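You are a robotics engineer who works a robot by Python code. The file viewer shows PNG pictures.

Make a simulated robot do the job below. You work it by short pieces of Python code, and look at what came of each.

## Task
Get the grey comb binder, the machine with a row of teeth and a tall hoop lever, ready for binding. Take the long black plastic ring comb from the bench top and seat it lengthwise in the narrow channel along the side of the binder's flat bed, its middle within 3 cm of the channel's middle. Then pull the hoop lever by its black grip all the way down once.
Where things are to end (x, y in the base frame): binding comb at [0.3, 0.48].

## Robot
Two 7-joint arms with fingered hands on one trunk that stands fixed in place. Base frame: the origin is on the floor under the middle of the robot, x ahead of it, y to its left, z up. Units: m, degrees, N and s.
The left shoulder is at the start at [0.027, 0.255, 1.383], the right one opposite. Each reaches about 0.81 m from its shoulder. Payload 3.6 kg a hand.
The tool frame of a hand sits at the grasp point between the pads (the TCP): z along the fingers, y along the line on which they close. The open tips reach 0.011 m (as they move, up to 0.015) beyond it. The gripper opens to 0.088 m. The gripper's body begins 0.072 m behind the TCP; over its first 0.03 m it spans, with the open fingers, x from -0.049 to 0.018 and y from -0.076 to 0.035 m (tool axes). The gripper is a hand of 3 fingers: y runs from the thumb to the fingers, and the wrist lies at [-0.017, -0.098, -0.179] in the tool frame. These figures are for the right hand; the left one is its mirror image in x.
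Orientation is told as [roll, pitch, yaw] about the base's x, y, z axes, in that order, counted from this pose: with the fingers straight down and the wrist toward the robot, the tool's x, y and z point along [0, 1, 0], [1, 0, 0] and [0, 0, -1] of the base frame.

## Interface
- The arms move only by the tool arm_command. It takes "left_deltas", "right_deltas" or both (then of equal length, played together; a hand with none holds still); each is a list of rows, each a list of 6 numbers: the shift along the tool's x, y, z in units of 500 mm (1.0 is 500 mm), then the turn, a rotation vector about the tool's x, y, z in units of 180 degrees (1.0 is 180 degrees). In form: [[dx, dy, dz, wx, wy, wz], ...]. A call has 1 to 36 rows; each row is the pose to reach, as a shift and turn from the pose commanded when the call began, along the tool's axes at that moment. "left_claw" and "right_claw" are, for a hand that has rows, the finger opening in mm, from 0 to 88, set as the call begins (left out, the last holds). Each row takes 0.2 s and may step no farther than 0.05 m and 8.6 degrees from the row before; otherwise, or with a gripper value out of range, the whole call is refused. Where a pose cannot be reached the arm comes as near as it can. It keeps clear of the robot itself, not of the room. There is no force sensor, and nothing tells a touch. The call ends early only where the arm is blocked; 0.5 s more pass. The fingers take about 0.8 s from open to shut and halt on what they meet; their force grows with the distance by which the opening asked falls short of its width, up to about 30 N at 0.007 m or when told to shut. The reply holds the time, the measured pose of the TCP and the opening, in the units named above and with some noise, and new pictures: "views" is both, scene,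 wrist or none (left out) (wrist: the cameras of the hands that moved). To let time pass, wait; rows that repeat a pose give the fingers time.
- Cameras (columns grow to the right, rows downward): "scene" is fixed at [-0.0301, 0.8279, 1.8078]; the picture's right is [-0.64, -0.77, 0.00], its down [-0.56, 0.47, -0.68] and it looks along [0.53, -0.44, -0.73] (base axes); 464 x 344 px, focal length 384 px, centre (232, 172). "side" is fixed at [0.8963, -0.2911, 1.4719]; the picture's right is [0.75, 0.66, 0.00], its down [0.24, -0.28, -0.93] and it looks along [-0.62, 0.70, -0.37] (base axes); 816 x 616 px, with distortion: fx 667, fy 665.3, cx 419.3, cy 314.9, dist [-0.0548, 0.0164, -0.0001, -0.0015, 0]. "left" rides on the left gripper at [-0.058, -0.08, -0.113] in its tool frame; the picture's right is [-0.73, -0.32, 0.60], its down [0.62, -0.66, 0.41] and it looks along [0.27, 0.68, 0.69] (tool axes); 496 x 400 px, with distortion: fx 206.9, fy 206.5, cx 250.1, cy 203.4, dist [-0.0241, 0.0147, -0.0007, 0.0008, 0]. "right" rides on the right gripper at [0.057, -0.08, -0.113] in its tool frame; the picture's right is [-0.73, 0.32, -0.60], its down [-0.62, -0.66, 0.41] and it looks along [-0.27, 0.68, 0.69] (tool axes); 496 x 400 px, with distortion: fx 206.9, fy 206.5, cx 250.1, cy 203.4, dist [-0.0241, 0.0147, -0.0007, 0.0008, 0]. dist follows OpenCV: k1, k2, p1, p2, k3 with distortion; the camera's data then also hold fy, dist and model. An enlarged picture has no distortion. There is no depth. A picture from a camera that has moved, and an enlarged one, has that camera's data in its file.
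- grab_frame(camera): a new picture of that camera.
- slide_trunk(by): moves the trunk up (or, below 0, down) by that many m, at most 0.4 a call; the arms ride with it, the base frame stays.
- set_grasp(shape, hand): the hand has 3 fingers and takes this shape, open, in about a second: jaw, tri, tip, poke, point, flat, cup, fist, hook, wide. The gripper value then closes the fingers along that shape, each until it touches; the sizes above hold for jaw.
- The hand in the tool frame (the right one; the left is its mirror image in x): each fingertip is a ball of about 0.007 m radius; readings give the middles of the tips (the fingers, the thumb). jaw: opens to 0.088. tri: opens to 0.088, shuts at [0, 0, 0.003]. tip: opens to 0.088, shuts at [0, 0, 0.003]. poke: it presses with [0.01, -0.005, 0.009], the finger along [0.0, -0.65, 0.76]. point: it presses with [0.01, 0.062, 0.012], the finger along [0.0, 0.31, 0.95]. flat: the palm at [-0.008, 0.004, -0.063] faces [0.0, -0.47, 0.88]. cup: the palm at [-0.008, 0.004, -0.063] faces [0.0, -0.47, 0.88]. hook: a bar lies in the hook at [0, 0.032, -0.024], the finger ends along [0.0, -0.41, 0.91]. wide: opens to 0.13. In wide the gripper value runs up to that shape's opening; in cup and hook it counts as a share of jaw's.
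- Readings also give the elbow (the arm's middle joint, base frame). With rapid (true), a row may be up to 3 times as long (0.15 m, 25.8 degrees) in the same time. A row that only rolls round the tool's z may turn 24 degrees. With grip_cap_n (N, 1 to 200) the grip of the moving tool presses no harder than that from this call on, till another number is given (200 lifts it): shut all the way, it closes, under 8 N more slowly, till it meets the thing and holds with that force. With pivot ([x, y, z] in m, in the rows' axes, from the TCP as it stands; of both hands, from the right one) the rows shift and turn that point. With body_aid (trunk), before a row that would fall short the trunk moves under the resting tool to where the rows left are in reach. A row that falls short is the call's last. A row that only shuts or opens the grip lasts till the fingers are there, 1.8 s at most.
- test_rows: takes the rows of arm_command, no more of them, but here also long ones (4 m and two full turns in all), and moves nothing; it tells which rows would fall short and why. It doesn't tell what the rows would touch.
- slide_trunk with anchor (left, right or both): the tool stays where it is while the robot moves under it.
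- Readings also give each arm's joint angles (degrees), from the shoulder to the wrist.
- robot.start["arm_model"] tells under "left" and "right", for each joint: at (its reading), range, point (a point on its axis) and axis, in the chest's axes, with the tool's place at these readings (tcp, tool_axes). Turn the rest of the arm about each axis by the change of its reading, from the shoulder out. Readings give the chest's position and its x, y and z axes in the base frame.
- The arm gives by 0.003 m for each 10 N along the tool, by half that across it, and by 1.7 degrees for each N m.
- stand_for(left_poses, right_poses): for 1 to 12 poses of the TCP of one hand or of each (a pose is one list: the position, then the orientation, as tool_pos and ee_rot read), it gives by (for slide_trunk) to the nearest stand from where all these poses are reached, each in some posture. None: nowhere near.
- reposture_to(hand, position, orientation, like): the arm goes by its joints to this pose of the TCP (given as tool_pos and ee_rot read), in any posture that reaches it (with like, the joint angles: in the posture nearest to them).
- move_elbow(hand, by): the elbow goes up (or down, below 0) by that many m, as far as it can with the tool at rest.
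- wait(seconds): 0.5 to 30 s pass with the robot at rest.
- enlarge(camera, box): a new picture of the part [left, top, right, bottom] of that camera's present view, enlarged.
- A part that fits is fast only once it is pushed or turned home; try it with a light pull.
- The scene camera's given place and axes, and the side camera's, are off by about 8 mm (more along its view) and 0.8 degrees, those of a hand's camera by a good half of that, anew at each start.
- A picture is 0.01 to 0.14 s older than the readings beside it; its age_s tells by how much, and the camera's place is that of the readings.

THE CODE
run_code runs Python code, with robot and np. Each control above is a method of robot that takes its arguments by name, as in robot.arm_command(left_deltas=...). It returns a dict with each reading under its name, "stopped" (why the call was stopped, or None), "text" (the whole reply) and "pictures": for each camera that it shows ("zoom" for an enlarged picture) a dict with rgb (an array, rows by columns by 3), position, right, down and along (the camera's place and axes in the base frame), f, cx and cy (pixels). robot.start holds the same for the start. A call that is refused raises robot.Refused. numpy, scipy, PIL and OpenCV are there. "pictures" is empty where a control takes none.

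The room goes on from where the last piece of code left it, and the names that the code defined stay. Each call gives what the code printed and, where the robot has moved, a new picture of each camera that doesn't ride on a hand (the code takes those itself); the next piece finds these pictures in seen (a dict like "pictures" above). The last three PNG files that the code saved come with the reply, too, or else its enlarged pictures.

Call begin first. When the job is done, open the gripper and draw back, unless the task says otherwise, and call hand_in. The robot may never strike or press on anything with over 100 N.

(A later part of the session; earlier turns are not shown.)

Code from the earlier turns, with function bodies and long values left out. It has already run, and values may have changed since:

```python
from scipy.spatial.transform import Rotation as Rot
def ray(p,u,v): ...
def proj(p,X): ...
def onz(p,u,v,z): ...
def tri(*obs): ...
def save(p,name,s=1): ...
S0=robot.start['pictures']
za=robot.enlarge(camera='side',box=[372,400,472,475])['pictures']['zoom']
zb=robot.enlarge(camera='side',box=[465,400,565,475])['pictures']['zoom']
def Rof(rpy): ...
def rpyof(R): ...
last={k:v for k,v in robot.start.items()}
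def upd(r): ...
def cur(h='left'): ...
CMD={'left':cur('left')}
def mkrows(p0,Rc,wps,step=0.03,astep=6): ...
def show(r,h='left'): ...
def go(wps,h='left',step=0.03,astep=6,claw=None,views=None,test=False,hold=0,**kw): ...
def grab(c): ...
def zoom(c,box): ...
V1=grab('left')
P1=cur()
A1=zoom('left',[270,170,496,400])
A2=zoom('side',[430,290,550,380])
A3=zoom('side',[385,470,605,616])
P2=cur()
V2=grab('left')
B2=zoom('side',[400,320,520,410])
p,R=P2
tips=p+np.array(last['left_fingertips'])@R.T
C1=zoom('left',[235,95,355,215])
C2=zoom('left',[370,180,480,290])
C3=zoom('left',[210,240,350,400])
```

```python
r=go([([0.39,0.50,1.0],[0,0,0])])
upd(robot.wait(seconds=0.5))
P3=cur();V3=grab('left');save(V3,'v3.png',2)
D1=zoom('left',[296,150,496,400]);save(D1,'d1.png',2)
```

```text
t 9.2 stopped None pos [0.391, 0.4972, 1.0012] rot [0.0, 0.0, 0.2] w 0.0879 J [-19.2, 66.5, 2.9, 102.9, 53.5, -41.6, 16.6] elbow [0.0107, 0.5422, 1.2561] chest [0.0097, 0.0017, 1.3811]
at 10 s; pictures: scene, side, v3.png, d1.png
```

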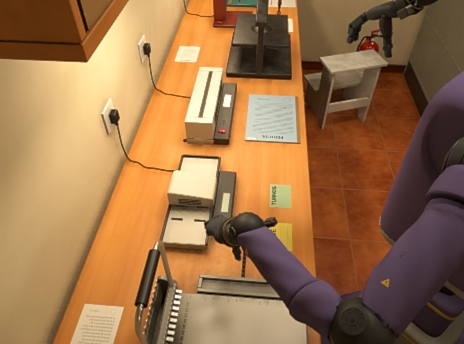

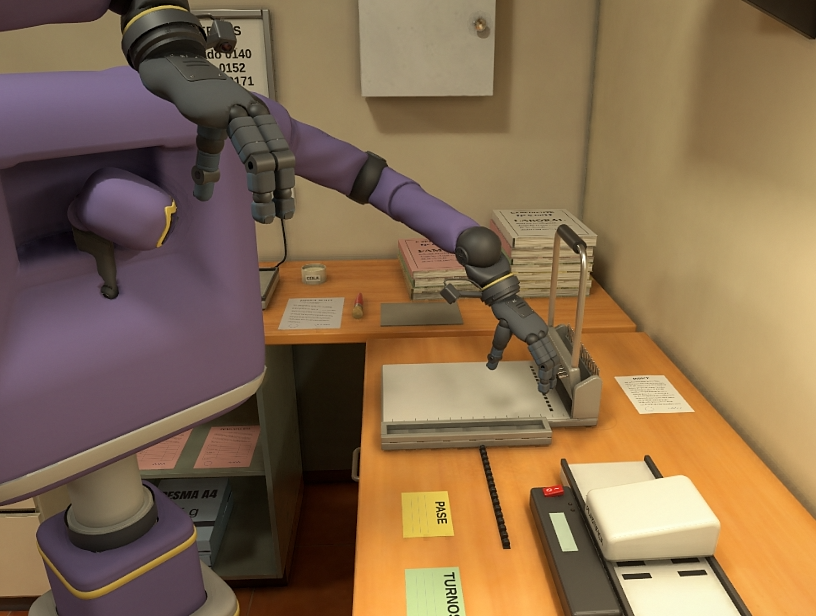

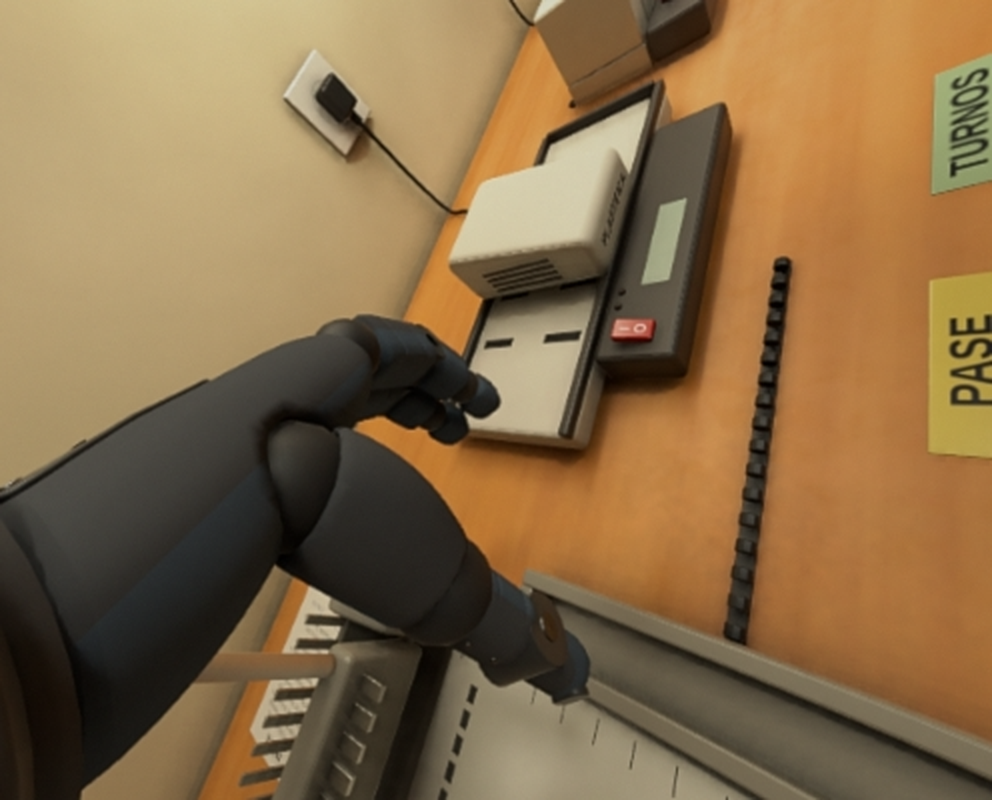

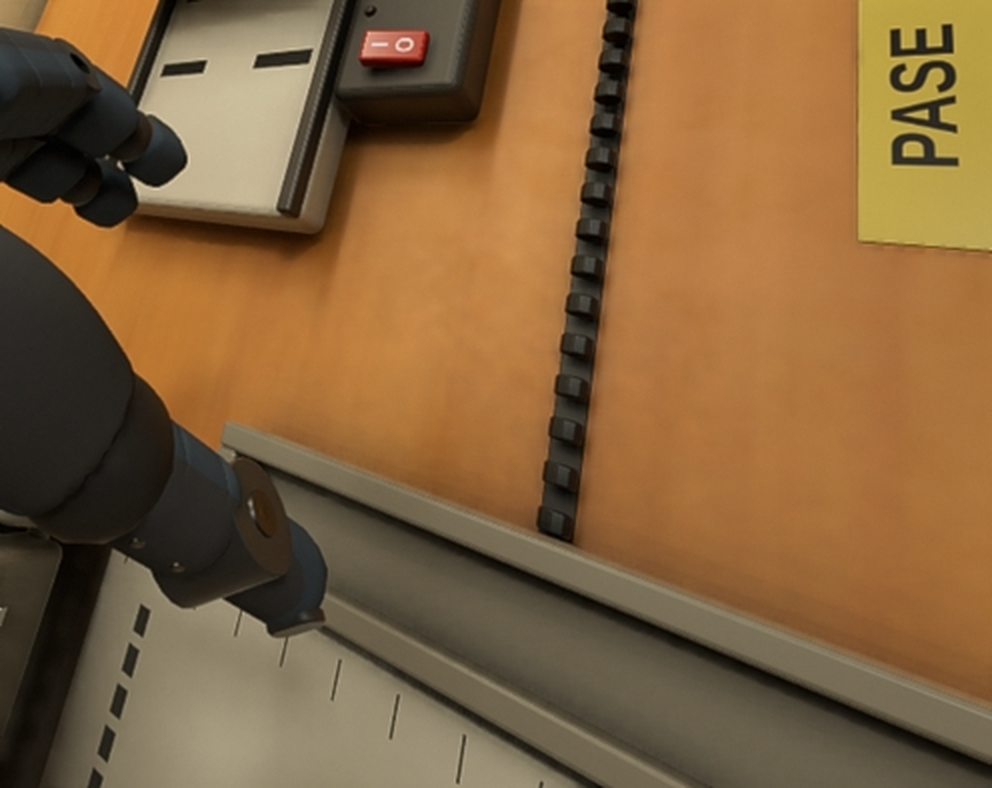

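```python
from scipy.optimize import least_squares
def camR(p): 
    M=np.stack([p['right'],p['down'],p['along']],1);U,_,Vt=np.linalg.svd(M);return U@Vt
def corr(p,d):
    q=dict(p);M=camR(p);M2=M@Rot.from_rotvec(d[3:]).as_matrix()
    q['position']=np.array(p['position'])+M@d[:3];q['right'],q['down'],q['along']=M2.T;return q
L0=S0['left']
OBS=[]
def add(cam,view,p,s,sig,**k):
    for n,(u,v) in k.items(): OBS.append((cam,view,p,n,u/s,v/s,sig))
add('side',None,A3,1,1.5,Pa=(229,109),Pb=(254,274),Pc=(68,281),Pd=(61,114.5),Ta=(272,391),Td=(73,399.5),L1=(604,192),L2=(657,190.5),L3=(712,333),L4=(655,334),ring1=(445,300))
add('side',None,za,1,3,t1=(168,154),t2=(261.5,151),t3=(354.5,148.5))
add('side',None,zb,1,3,t16=(791,111),t15=(701,114),t14=(611,117),ring17=(146,385))
add('left',2,C1,2,1.0,Pa=(547,670),Pb=(389,461),Pc=(573,302),Pd=(778,491),Ta=(317,362),Tb=(222,236),Tc=(360,102),Td=(481,214),ring1=(191,551))
add('left',2,C2,2,1.5,t1=(743,577),t2=(587,660),t3=(440,738))
add('left',2,C3,2,1.0,t16=(234,708),t15=(287,679),t14=(343,650))
add('left',1,A1,1,1.0,Pa=(273.5,268),Pb=(405.5,202),Pd=(354,389),ring1=(351,103))
add('left',1,V1,2,0.7,L2=(723,386),L3=(816,320),L4=(838,336),L1=(741,402))
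add('left',0,L0,2,0.7,Pa=(817,594),Pb=(824,503),Pc=(911,516),Pd=(910,617),Ta=(829,452),Tb=(834,377),Tc=(912,376),Td=(912,459))
add('left',3,V3,2,0.7,Pa=(928,452),Pb=(930,279),Ta=(931,194),Tb=(935,74),L2=(641,285),L1=(669,280),L4=(686,198),L3=(660,205),ring1=(782,265))
add('left',3,D1,2,1.0,Pa=(858,241),ring17=(555,522))
names=sorted({o[3] for o in OBS})
X0={n:tri(*[(o[2],o[4],o[5]) for o in OBS if o[3]==n])[0] for n in names}
ft=np.array(last['left_fingertips'])
KN=[('side',A2,P1[0]+P1[1]@ft[2],135,422,8),('side',A2,P1[0]+P1[1]@ft[0],641,432,8),('side',B2,P2[0]+P2[1]@ft[0],427,322,6),('side',B2,P2[0]+P2[1]@ft[1],511,320,6)]
def unpack(x):
    return {'side':x[:6],'left':x[6:12]},x[12:36].reshape(4,6),dict(zip(names,x[37:].reshape(-1,3)))
def res(x):
    D,Vw,X=unpack(x);r=[]
    for cam,view,p,n,u,v,s in OBS:
        d=D[cam]+(Vw[view] if view is not None else 0)
        r+=list((proj(corr(p,d),X[n])[0]-(u,v))/s)
    for cam,p,Xk,u,v,s in KN: r+=list((proj(corr(p,D[cam]),Xk)[0]-(u,v))/s)
    r+=list(D['side']/np.array([.006,.006,.012,.01,.01,.01]))+list(D['left']/np.array([.003,.003,.005,.006,.006,.006]))
    r+=list((Vw/np.array([.0006]*3+[.002]*3)).ravel())
    r+=[(X[n][2]-x[36])/0.0003 for n in names if n[0] in 'PT']
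    return np.array(r)
x0=np.r_[np.zeros(36),0.845,np.concatenate([X0[n] for n in names])]
sol=least_squares(res,x0,x_scale=0.01,loss='soft_l1')
DD,Vw,XL=unpack(sol.x)
print(DD,sol.x[36],np.sqrt(np.mean(res(sol.x)**2)))
for n in names: print(n,XL[n])
rr=res(sol.x)
print([(o[0],o[1],o[3],rr[2*i:2*i+2]) for i,o in enumerate(OBS) if np.abs(rr[2*i:2*i+2]).max()>1.5],rr[2*len(OBS):2*len(OBS)+8])
cov=np.linalg.inv(sol.jac.T@sol.jac);print('sd',np.sqrt(np.diag(cov))[[0,1,2,6,7,8,36,37,38]])
cs=lambda p:corr(p,DD['side']);cl=lambda p:corr(p,DD['left'])
print('chan corner',tri((cs(za),124,278),(cl(C2),425/2,186/2)),tri((cs(za),122,205),(cl(C2),597/2,336/2)))
```

```text
{'side': array([-0.0028, -0.    ,  0.004 , -0.0023, -0.0056, -0.    ]), 'left': array([ 0.    , -0.0073, -0.0008, -0.0019, -0.0062,  0.0004])} 0.8534589275770306 0.3931653304516119
L1 [0.5319 0.3736 0.8869]
L2 [0.5458 0.3878 0.8865]
L3 [0.5986 0.334  0.8869]
L4 [0.5842 0.3209 0.8867]
Pa [0.3689 0.3546 0.8535]
Pb [0.439  0.2843 0.8535]
Pc [0.39   0.2356 0.8534]
Pd [0.32   0.3059 0.8535]
Ta [0.4816 0.2415 0.8535]
Tb [0.5517 0.1711 0.8534]
Tc [0.5028 0.1225 0.8534]
Td [0.4325 0.1926 0.8534]
ring1 [0.5036 0.3153 0.8585]
ring17 [0.3423 0.4772 0.8597]
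t1 [0.1857 0.426  0.8752]
t14 [0.3693 0.609  0.8757]
t15 [0.3834 0.6228 0.8758]
t16 [0.3974 0.6369 0.8758]
t2 [0.1999 0.4401 0.8753]
t3 [0.214  0.4542 0.8753]
[] [ 0.39    0.9815  0.2502  0.8719 -0.7758 -1.0886 -0.2491 -0.7695]
sd [0.0041 0.0036 0.0063 0.0013 0.0017 0.0015 0.0018 0.0014 0.0014]
chan corner (array([0.2203, 0.3768, 0.8818]), [0.0003, 0.0003]) (array([0.2003, 0.3975, 0.8813]), [0.0003, 0.0003])
at 10 s; pictures: none, as the robot has not moved
```

```python
comb=(XL['ring1']+XL['ring17'])/2;print(comb)
r=go([([0.423,0.396,0.98],[0,0,45]),([0.423,0.396,0.90],[0,0,45])],claw=34,step=0.025)
upd(robot.wait(seconds=0.5));print(last['left_fingertips'],last['left_tool_pos'],last['left_ee_rot'])
E1=zoom('side',[430,400,590,560]);save(E1,'e1.png')
E2=grab('left');save(E2,'e2.png',2)
p,R=cur();tips=p+np.array(last['left_fingertips'])@R.T
print(tips,proj(cs(E1),tips))
```

```text
[0.4229 0.3963 0.8591]
t 12.5 stopped None pos [0.4224, 0.3932, 0.9016] rot [-0.2, 0.0, 45.1] w 0.0336 J [1.7, 29.7, -14.8, 96.8, -4.8, -72.5, 67.0] elbow [0.057, 0.4042, 1.1117] chest [0.0104, 0.0021, 1.3834]
[[-0.0098, 0.0244, 0.0038], [0.0098, 0.0243, 0.0039], [0.0006, -0.0245, 0.0029]] [0.423, 0.3942, 0.9003] [-0.2, -0.1, 45.1]
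[[0.4472 0.4046 0.8966]
 [0.4332 0.4183 0.8964]
 [0.4053 0.3773 0.8974]] [[409.4042 276.4924]
 [399.9695 247.4896]
 [280.2656 263.4336]]
at 13 s; pictures: scene, side, e1.png, e2.png
```

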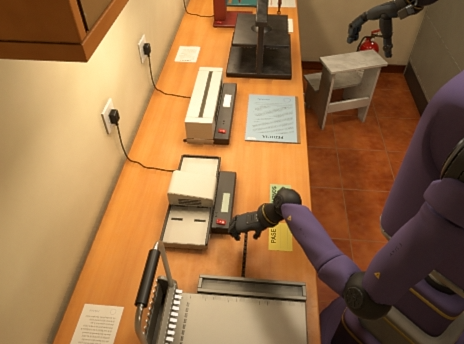

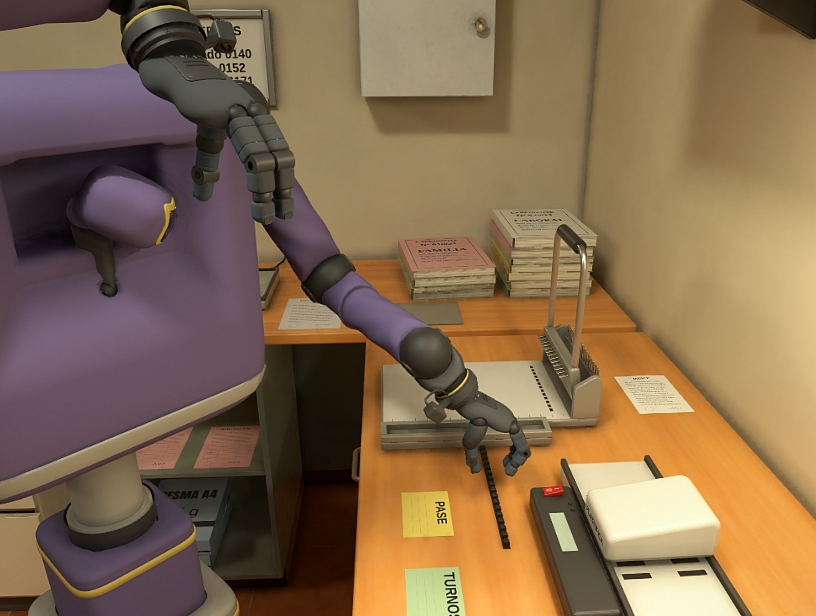

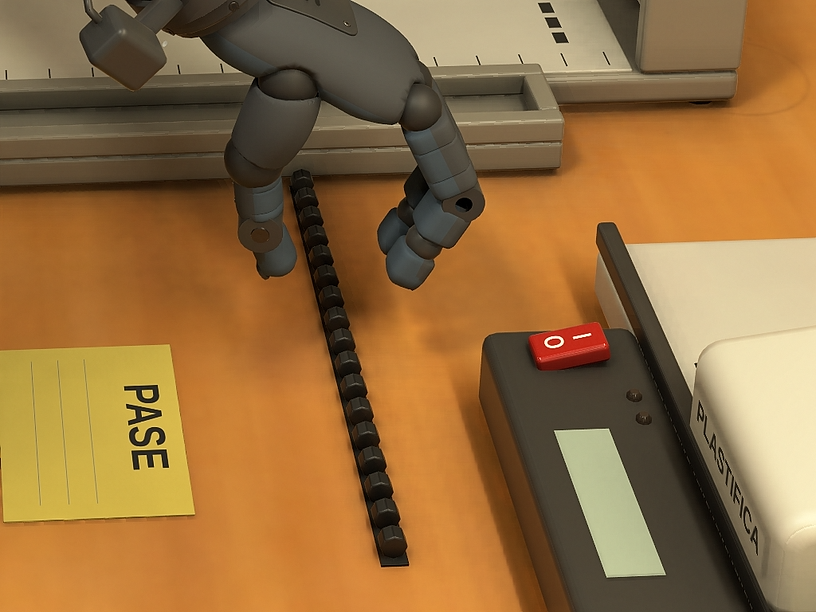

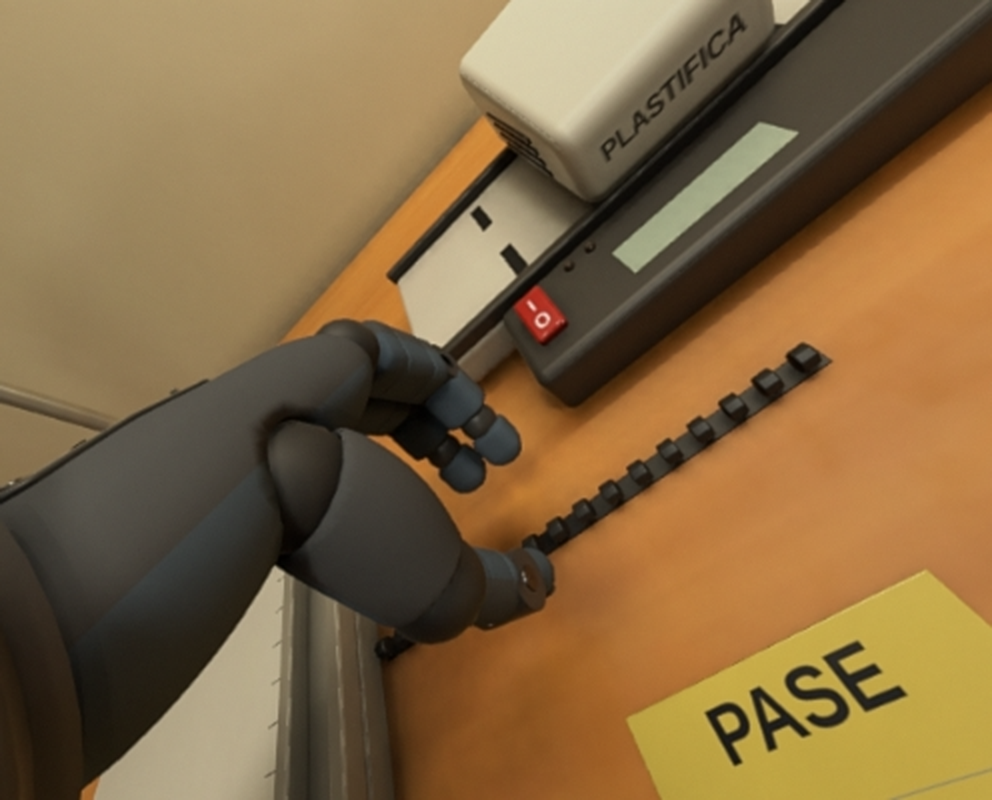

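```python
for n in ['ring1','ring17','Pa','Pb','L1','L2','L3','L4']: print(n,proj(cl(E2),XL[n])*2)
print(onz(cl(E2),626/2,718/2,.8535),onz(cl(E2),925/2,570/2,.8535),onz(cl(E2),803/2,358/2,.859))
r=go([([0.423,0.397,0.872],[0,0,45])],claw=28,step=0.01)
upd(robot.wait(seconds=0.5));print(last['left_fingertips'],last['left_tool_pos'],last['left_ee_rot'])
E1=zoom('side',[450,440,540,510]);save(E1,'e1.png')
E2=zoom('left',[190,180,330,330]);save(E2,'e2.png',2)
p,R=cur();tips=p+np.array(last['left_fingertips'])@R.T
print(tips,proj(cs(E1),tips),proj(cl(E2),tips)*2)
```

```text
ring1 [[800.6683 358.734 ]]
ring17 [[381.2866 649.0239]]
Pa [[623.7111 718.7776]]
Pb [[922.0925 569.8172]]
L1 [[632.3842 274.0739]]
L2 [[609.4551 255.4643]]
L3 [[757.9933 123.963 ]]
L4 [[793.8679 136.447 ]]
[0.3694 0.3539 0.8535] [0.4391 0.2838 0.8535] [0.5036 0.3146 0.859 ]
t 14.0 stopped None pos [0.423, 0.3949, 0.8728] rot [-0.2, -0.2, 45.0] w 0.0257 J [2.2, 28.1, -15.7, 91.0, -6.7, -67.5, 68.0] elbow [0.0596, 0.3939, 1.1063] chest [0.0103, 0.002, 1.3834]
[[-0.0102, 0.0211, 0.0026], [0.0104, 0.0214, 0.0031], [0.0005, -0.0222, 0.0032]] [0.4229, 0.3948, 0.873] [-0.2, 0.0, 45.1]
[[0.445  0.4025 0.8704]
 [0.4306 0.4173 0.8699]
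 [0.4069 0.3794 0.8698]] [[520.3101 415.915 ]
 [500.5191 346.185 ]
 [259.5081 390.056 ]] [[464.5637 239.2581]
 [367.8757 317.7944]
 [517.6264 547.1379]]
at 15 s; pictures: scene, side, e1.png, e2.png
```

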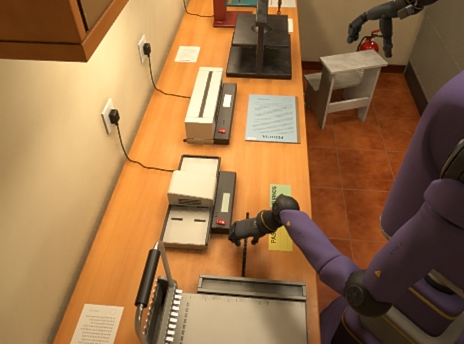

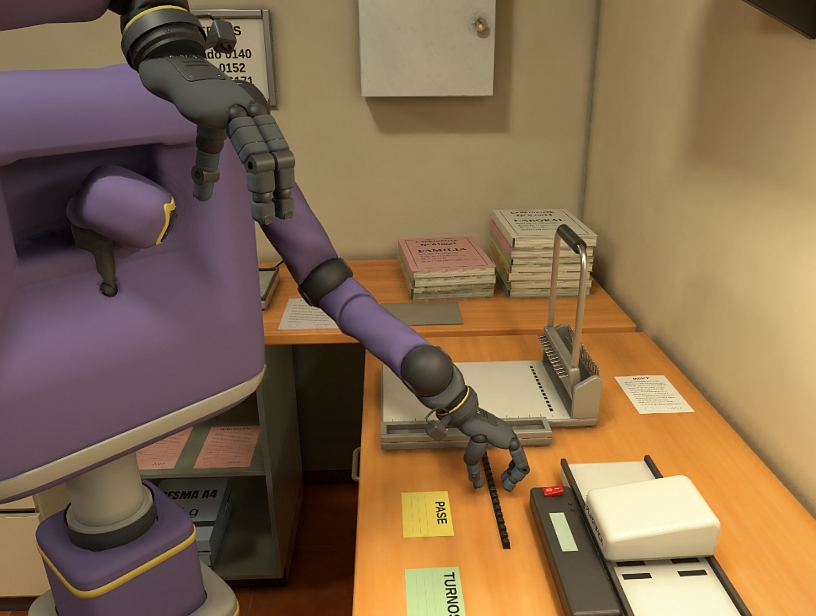

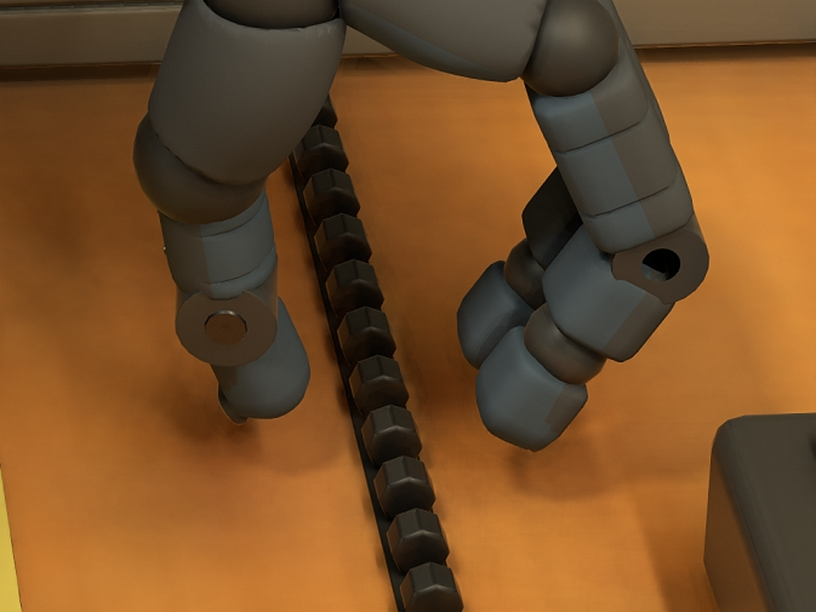

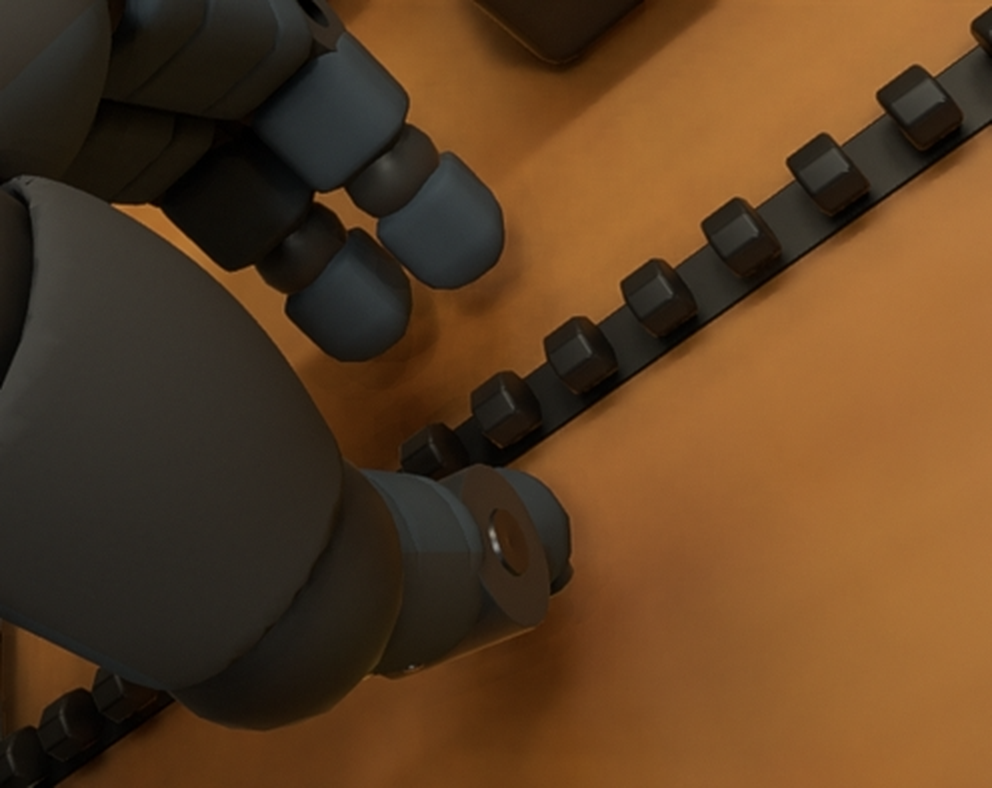

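```python
r=go([([0.423,0.398,0.8632],[0,0,45])],step=0.004)
upd(robot.wait(seconds=0.5));print(last['left_fingertips'],last['left_tool_pos'],last['left_ee_rot'])
E0=zoom('side',[450,440,540,510]);save(E0,'e0.png')
r=go([CMD['left']],claw=0,grip_cap_n=10,hold=4)
upd(robot.wait(seconds=0.5));print(last['left_fingertips'],last['left_tool_pos'],last['left_ee_rot'],last['left_width'])
E1=zoom('side',[450,440,540,510]);save(E1,'e1.png')
E2=zoom('left',[190,180,330,330]);save(E2,'e2.png',2)
```

```text
t 15.5 stopped None pos [0.423, 0.397, 0.8651] rot [-0.2, 0.0, 45.1] w 0.027 J [2.2, 27.7, -15.8, 89.2, -7.2, -65.9, 68.4] elbow [0.0601, 0.3927, 1.1045] chest [0.0103, 0.002, 1.3834]
[[-0.0102, 0.0211, 0.0026], [0.0104, 0.0214, 0.0031], [0.0005, -0.0222, 0.0032]] [0.423, 0.3969, 0.8651] [-0.2, 0.0, 45.1]
t 18.2 stopped None pos [0.423, 0.3969, 0.8654] rot [-0.2, 0.0, 45.1] w 0.0067 J [2.2, 27.7, -15.8, 89.3, -7.2, -65.9, 68.3] elbow [0.0601, 0.3927, 1.1045] chest [0.0102, 0.002, 1.3834]
[[-0.0097, 0.01, 0.0024], [0.0104, 0.0103, 0.0033], [0.0002, -0.0106, 0.0024]] [0.423, 0.3969, 0.8654] [-0.2, 0.0, 45.1] 0.0067
at 19 s; pictures: scene, side, e0.png, e1.png, e2.png
```

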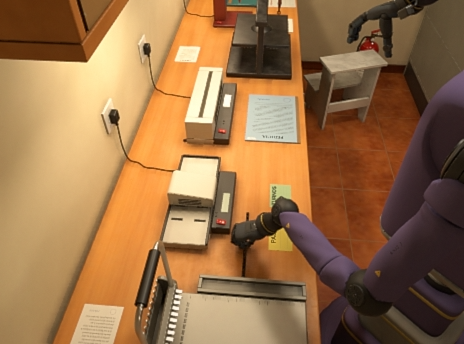

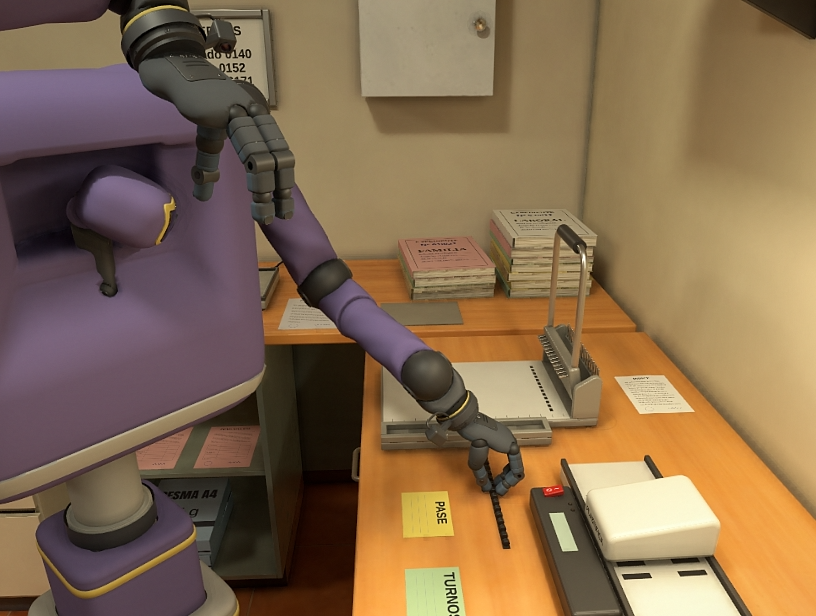

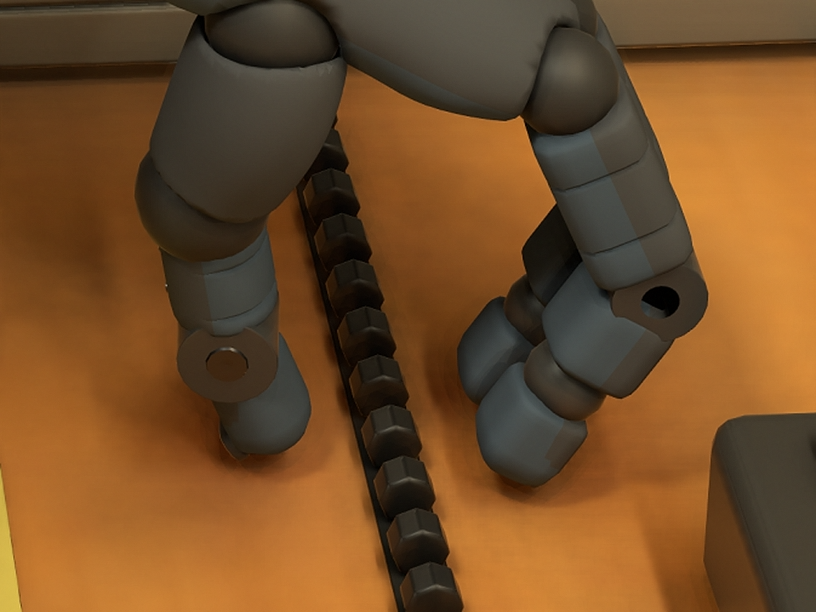

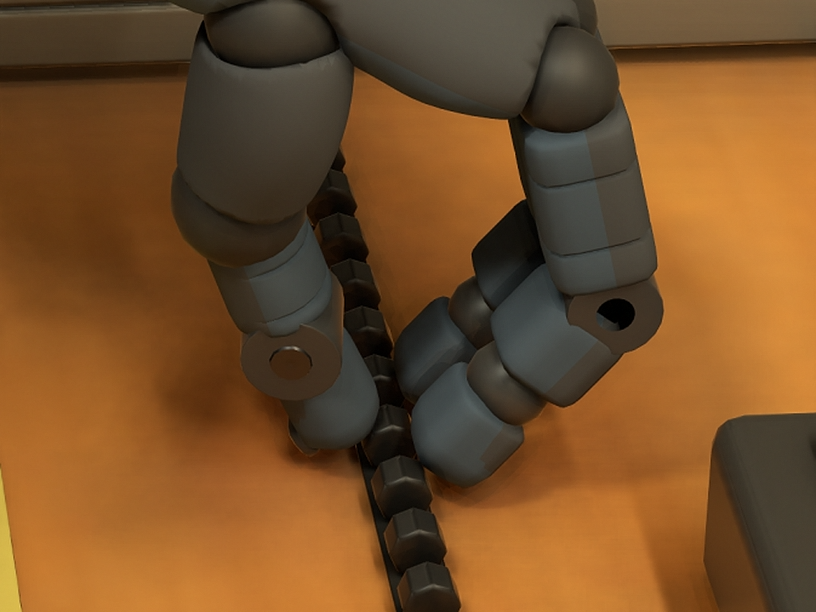

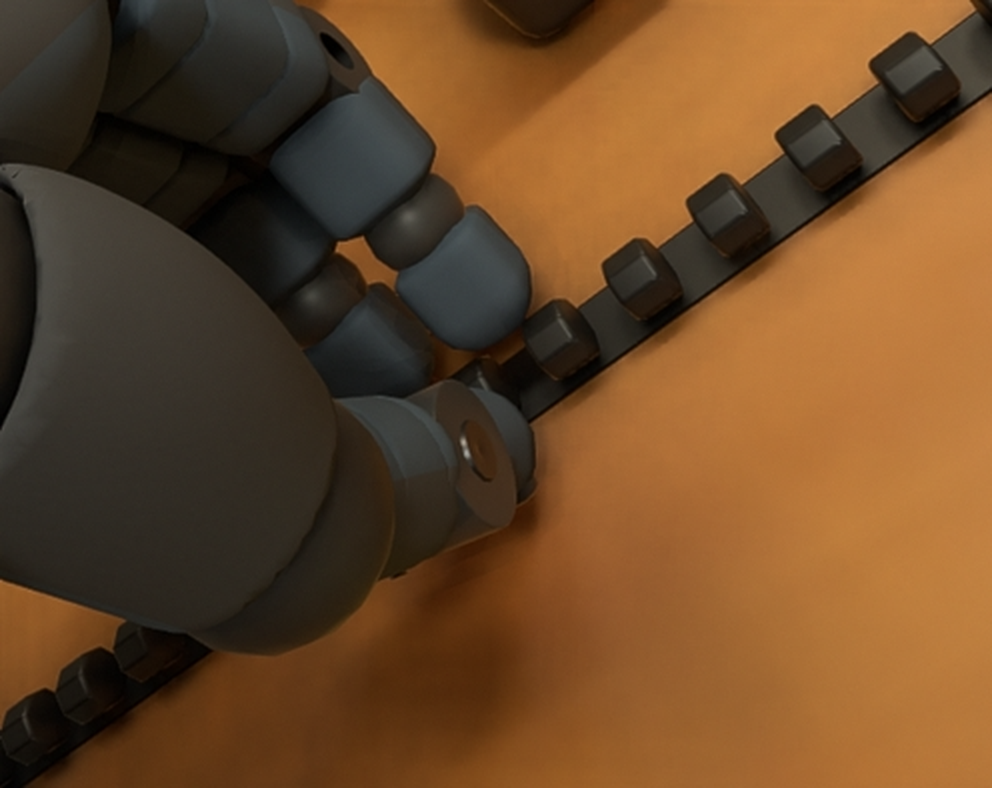

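```python
r=go([([0.426,0.395,0.868],[0,0,45]),([0.426,0.395,0.885],[0,0,45])],step=0.004)
upd(robot.wait(seconds=0.5));print(last['left_fingertips'],last['left_tool_pos'],last['left_ee_rot'],last['left_width'])
E1=zoom('side',[430,420,590,560]);save(E1,'e1.png')
E2=grab('left');save(E2,'e2.png',2)
```

```text
t 20.5 stopped None pos [0.4254, 0.3933, 0.8862] rot [-0.2, 0.0, 45.1] w 0.0 J [2.4, 28.3, -15.1, 93.2, -6.1, -69.8, 67.0] elbow [0.0601, 0.3968, 1.1079] chest [0.0103, 0.002, 1.3834]
[[-0.0105, 0.0031, 0.0028], [0.0101, 0.003, 0.0029], [-0.0001, -0.0029, 0.0021]] [0.4255, 0.3934, 0.8861] [-0.2, 0.0, 45.1] 0.0
at 22 s; pictures: scene, side, e1.png, e2.png
```

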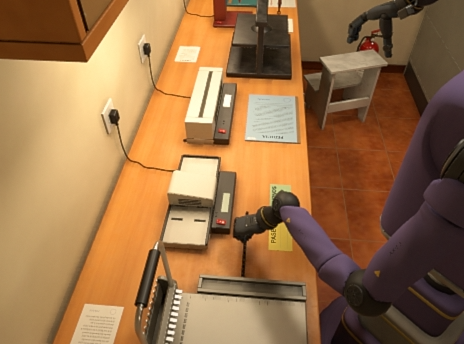

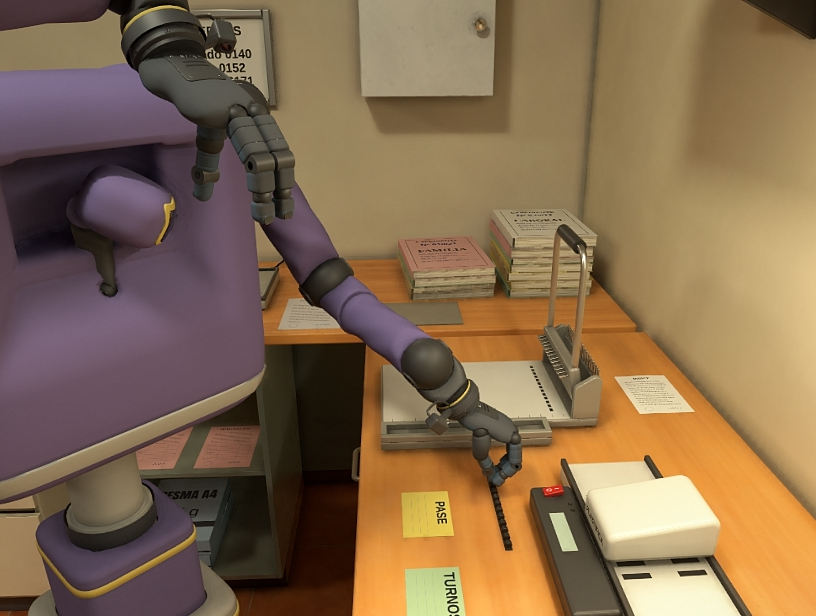

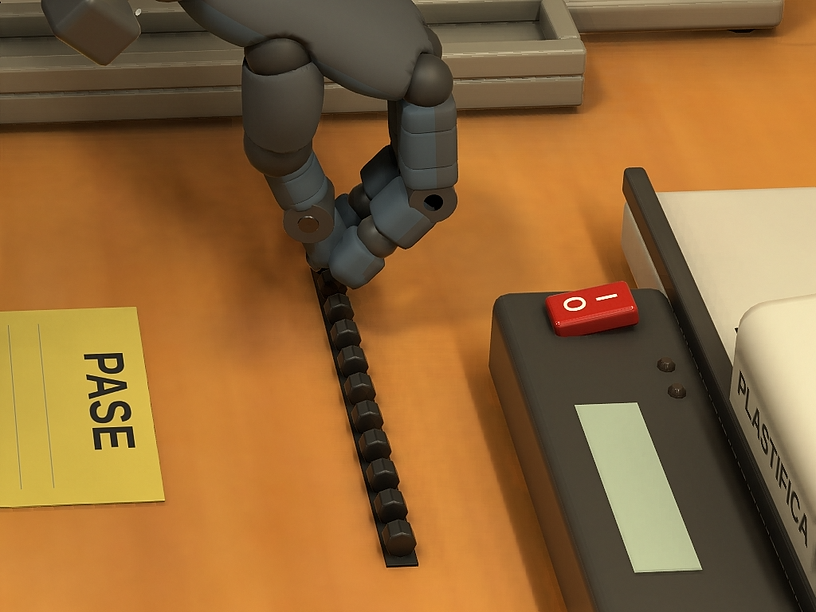

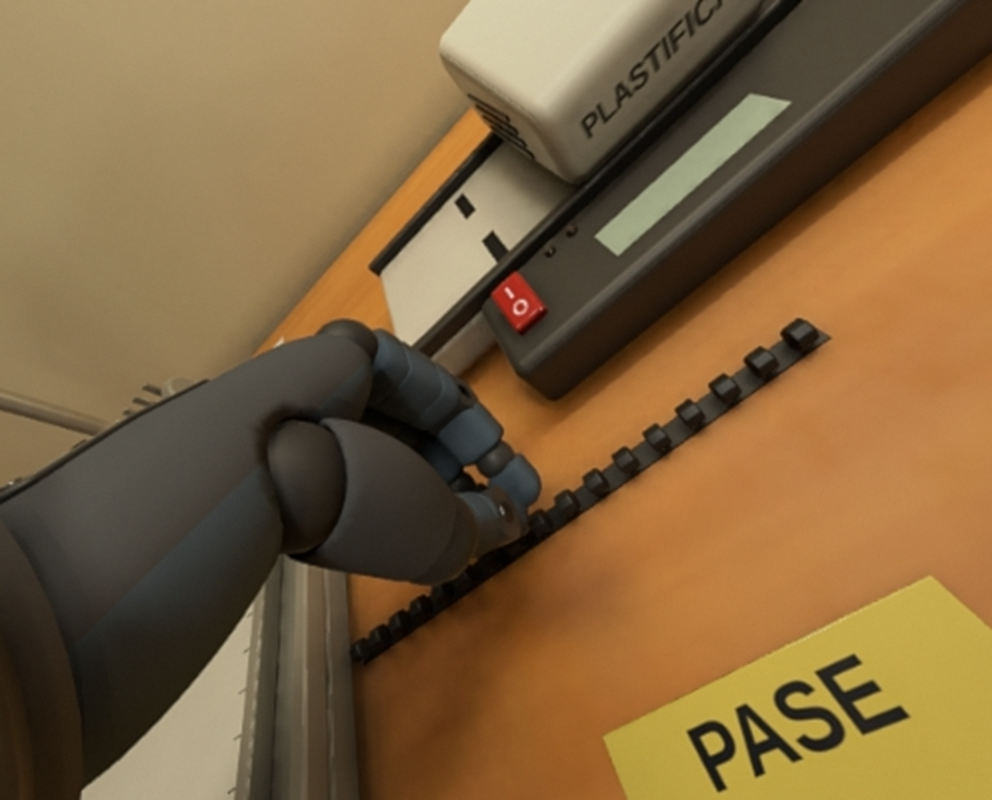

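```python
print('ring1',tri((cs(E1),398,538),(cl(E2),799/2,334/2)),'spine corner',tri((cs(E1),387,567),(cl(E2),830/2,338/2)),'Pb',tri((cs(E1),164,501),(cl(E2),931/2,575/2)),'Pa',tri((cs(E1),136,307),(cl(E2),603/2,736/2)))
print('ring17',onz(cl(E2),360/2,651/2,.858))
r=go([CMD['left']],claw=26,hold=3)
for z in (0.870,0.866,0.864,0.862,0.860):
    r=go([([0.4255,0.3955,z],[0,0,45])],step=0.005,hold=2)
    print(z,r['left_tool_pos'][2]-z,r['left_fingertips'])
    if r['left_tool_pos'][2]-z>0.0035: break
E0=zoom('side',[450,440,540,510]);save(E0,'e0.png')
```

```text
ring1 (array([0.5076, 0.3141, 0.8589]), [0.0001, 0.0001]) spine corner (array([0.5089, 0.3065, 0.8534]), [0.0001, 0.0001]) Pb (array([0.4393, 0.2836, 0.854 ]), [0.0001, 0.0001]) Pa (array([0.3701, 0.3531, 0.8552]), [0.0, 0.0])
ring17 [0.3453 0.4752 0.858 ]
t 25.6 stopped None pos [0.4255, 0.3933, 0.886] rot [-0.2, 0.0, 45.1] w 0.0249 J [2.5, 28.3, -15.1, 93.1, -6.1, -69.7, 67.0] elbow [0.0637, 0.3952, 1.1082] chest [0.0103, 0.002, 1.3834]
t 26.9 stopped None pos [0.425, 0.3934, 0.8724] rot [-0.2, 0.0, 45.1] w 0.0249 J [2.5, 27.4, -15.5, 90.3, -7.2, -67.2, 67.7] elbow [0.0596, 0.3915, 1.1031] chest [0.0103, 0.002, 1.3834]
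0.87 0.0023999999999999577 [[-0.0099, 0.0197, 0.0032], [0.0094, 0.0203, 0.0027], [0.0003, -0.0213, 0.0035]]
t 27.9 stopped None pos [0.4252, 0.3947, 0.8668] rot [-0.2, 0.0, 45.1] w 0.0249 J [2.5, 27.2, -15.6, 89.4, -7.4, -66.5, 67.9] elbow [0.0613, 0.389, 1.1071] chest [0.0103, 0.002, 1.3834]
0.866 0.0008000000000000229 [[-0.0099, 0.0197, 0.0032], [0.0094, 0.0203, 0.0027], [0.0003, -0.0213, 0.0035]]
t 28.6 stopped None pos [0.4255, 0.394, 0.8646] rot [-0.2, 0.0, 45.1] w 0.0249 J [2.9, 27.9, -16.7, 89.1, -7.1, -66.4, 68.9] elbow [0.0634, 0.3943, 1.1027] chest [0.0104, 0.0021, 1.3829]
0.864 0.0006000000000000449 [[-0.0099, 0.0197, 0.0032], [0.0094, 0.0203, 0.0027], [0.0003, -0.0213, 0.0035]]
t 29.4 stopped None pos [0.4257, 0.3941, 0.8635] rot [-0.2, 0.0, 45.1] w 0.0249 J [2.9, 27.8, -16.7, 88.6, -7.2, -65.9, 69.0] elbow [0.0634, 0.3943, 1.1027] chest [0.0103, 0.002, 1.383]
0.862 0.0015000000000000568 [[-0.0099, 0.0197, 0.0032], [0.0094, 0.0203, 0.0027], [0.0003, -0.0213, 0.0035]]
t 30.2 stopped None pos [0.4264, 0.3944, 0.8619] rot [-0.2, 0.1, 45.1] w 0.0255 J [3.0, 27.7, -16.7, 88.3, -7.2, -65.7, 69.0] elbow [0.0636, 0.3911, 1.1046] chest [0.0102, 0.002, 1.383]
0.86 0.0019000000000000128 [[-0.0099, 0.0197, 0.0032], [0.0094, 0.0203, 0.0027], [-0.0003, -0.021, 0.0027]]
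at 30 s; pictures: scene, side, e0.png
```

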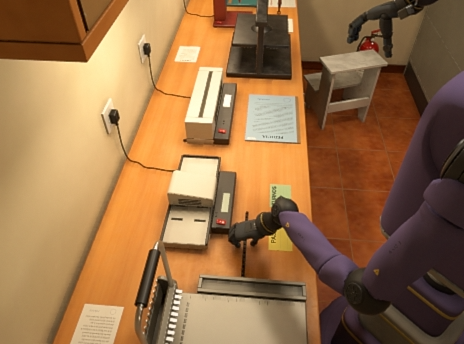

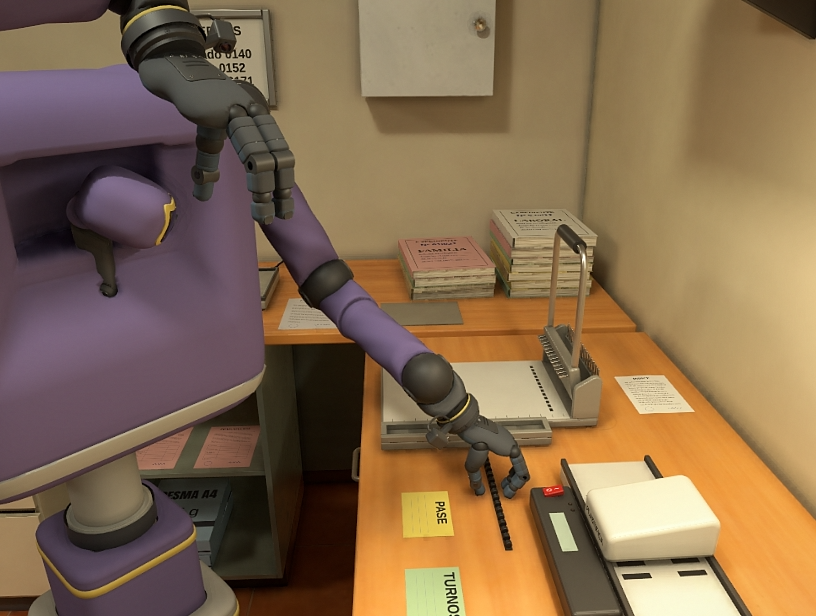

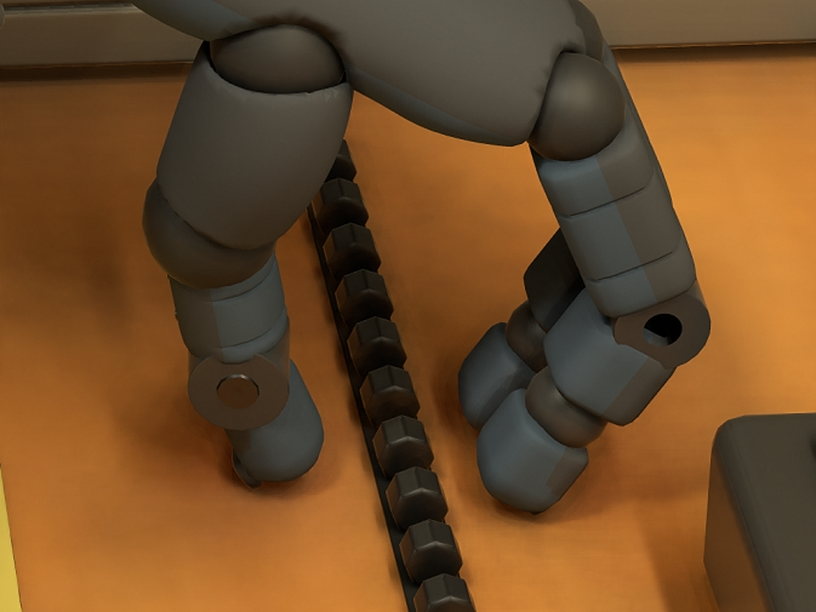

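```python
for z in (0.858,):
    r=go([([0.426,0.396,z],[0,0,45])],step=0.005,hold=2)
    print(z,r['left_tool_pos'][2]-z,r['left_fingertips'])
E0=zoom('side',[450,440,540,510]);save(E0,'e0.png')
```

```text
t 30.9 stopped None pos [0.4261, 0.3951, 0.861] rot [-0.2, 0.0, 45.1] w 0.0266 J [3.2, 27.6, -16.7, 87.9, -7.2, -65.5, 68.9] elbow [0.0636, 0.3911, 1.1046] chest [0.0093, 0.0004, 1.3824]
0.858 0.0030000000000000027 [[-0.0099, 0.0197, 0.0032], [0.0094, 0.0203, 0.0027], [-0.0003, -0.021, 0.0027]]
at 31 s; pictures: scene, side, e0.png
```

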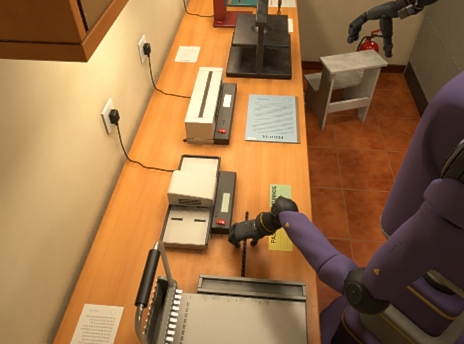

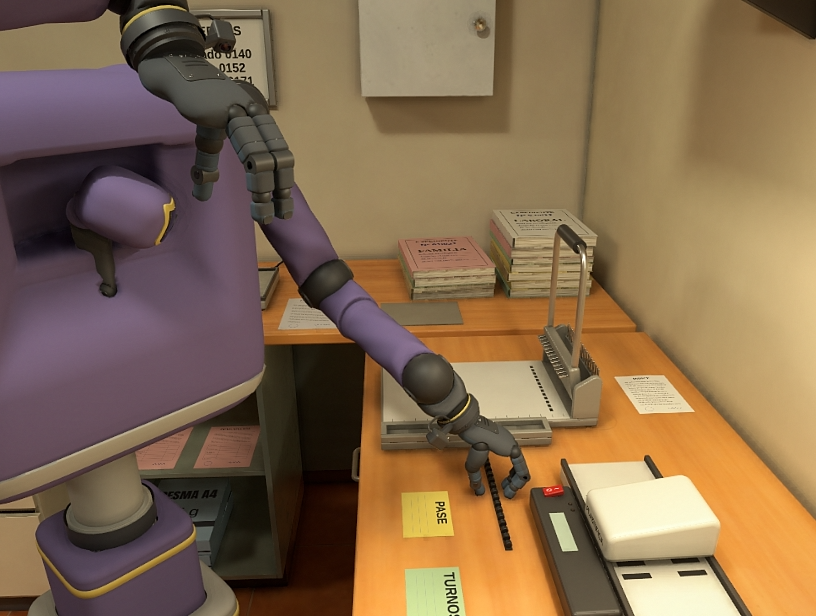

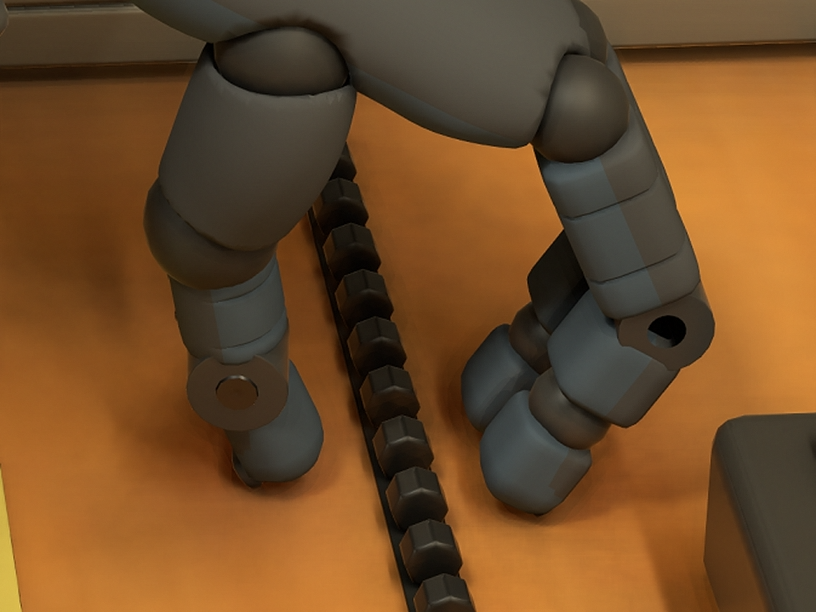

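```python
r=go([([0.4262,0.3962,0.8592],[0,0,45])],step=0.005,hold=1)
r=go([CMD['left']],claw=0,grip_cap_n=10,hold=4)
upd(robot.wait(seconds=0.5));print(last['left_fingertips'],last['left_tool_pos'],last['left_ee_rot'],last['left_width'])
E0=zoom('side',[450,440,540,510]);save(E0,'e0.png')
r=go([([0.427,0.3955,0.875],[0,0,45])],step=0.003)
upd(robot.wait(seconds=1));print(last['left_fingertips'],last['left_tool_pos'],last['left_ee_rot'],last['left_width'])
E1=zoom('side',[430,420,590,560]);save(E1,'e1.png')
E2=grab('left');save(E2,'e2.png',2)
```

```text
t 31.4 stopped None pos [0.4262, 0.3952, 0.861] rot [-0.3, 0.0, 44.9] w 0.0265 J [3.2, 27.7, -16.7, 88.0, -7.1, -65.5, 68.9] elbow [0.0636, 0.3911, 1.1046] chest [0.0095, 0.0005, 1.3824]
t 32.9 stopped None pos [0.4261, 0.3949, 0.8613] rot [-0.3, 0.0, 44.9] w 0.004 J [3.2, 27.7, -16.7, 88.0, -7.0, -65.6, 68.8] elbow [0.0636, 0.3911, 1.1046] chest [0.0094, 0.0003, 1.3824]
[[-0.0096, 0.0083, 0.0029], [0.01, 0.0079, 0.0043], [-0.0001, -0.012, 0.0035]] [0.4262, 0.3949, 0.8613] [-0.3, 0.0, 45.1] 0.0032
t 35.0 stopped None pos [0.4271, 0.3938, 0.8755] rot [-0.2, -0.1, 45.1] w 0.0032 J [2.9, 28.3, -16.1, 91.2, -6.4, -68.3, 68.0] elbow [0.0635, 0.3955, 1.1077] chest [0.0093, 0.0015, 1.3832]
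[[-0.0102, 0.0078, 0.0043], [0.01, 0.0079, 0.0043], [-0.0001, -0.012, 0.0035]] [0.427, 0.3939, 0.8752] [-0.2, -0.1, 45.1] 0.0032
at 36 s; pictures: scene, side, e0.png, e1.png, e2.png
```

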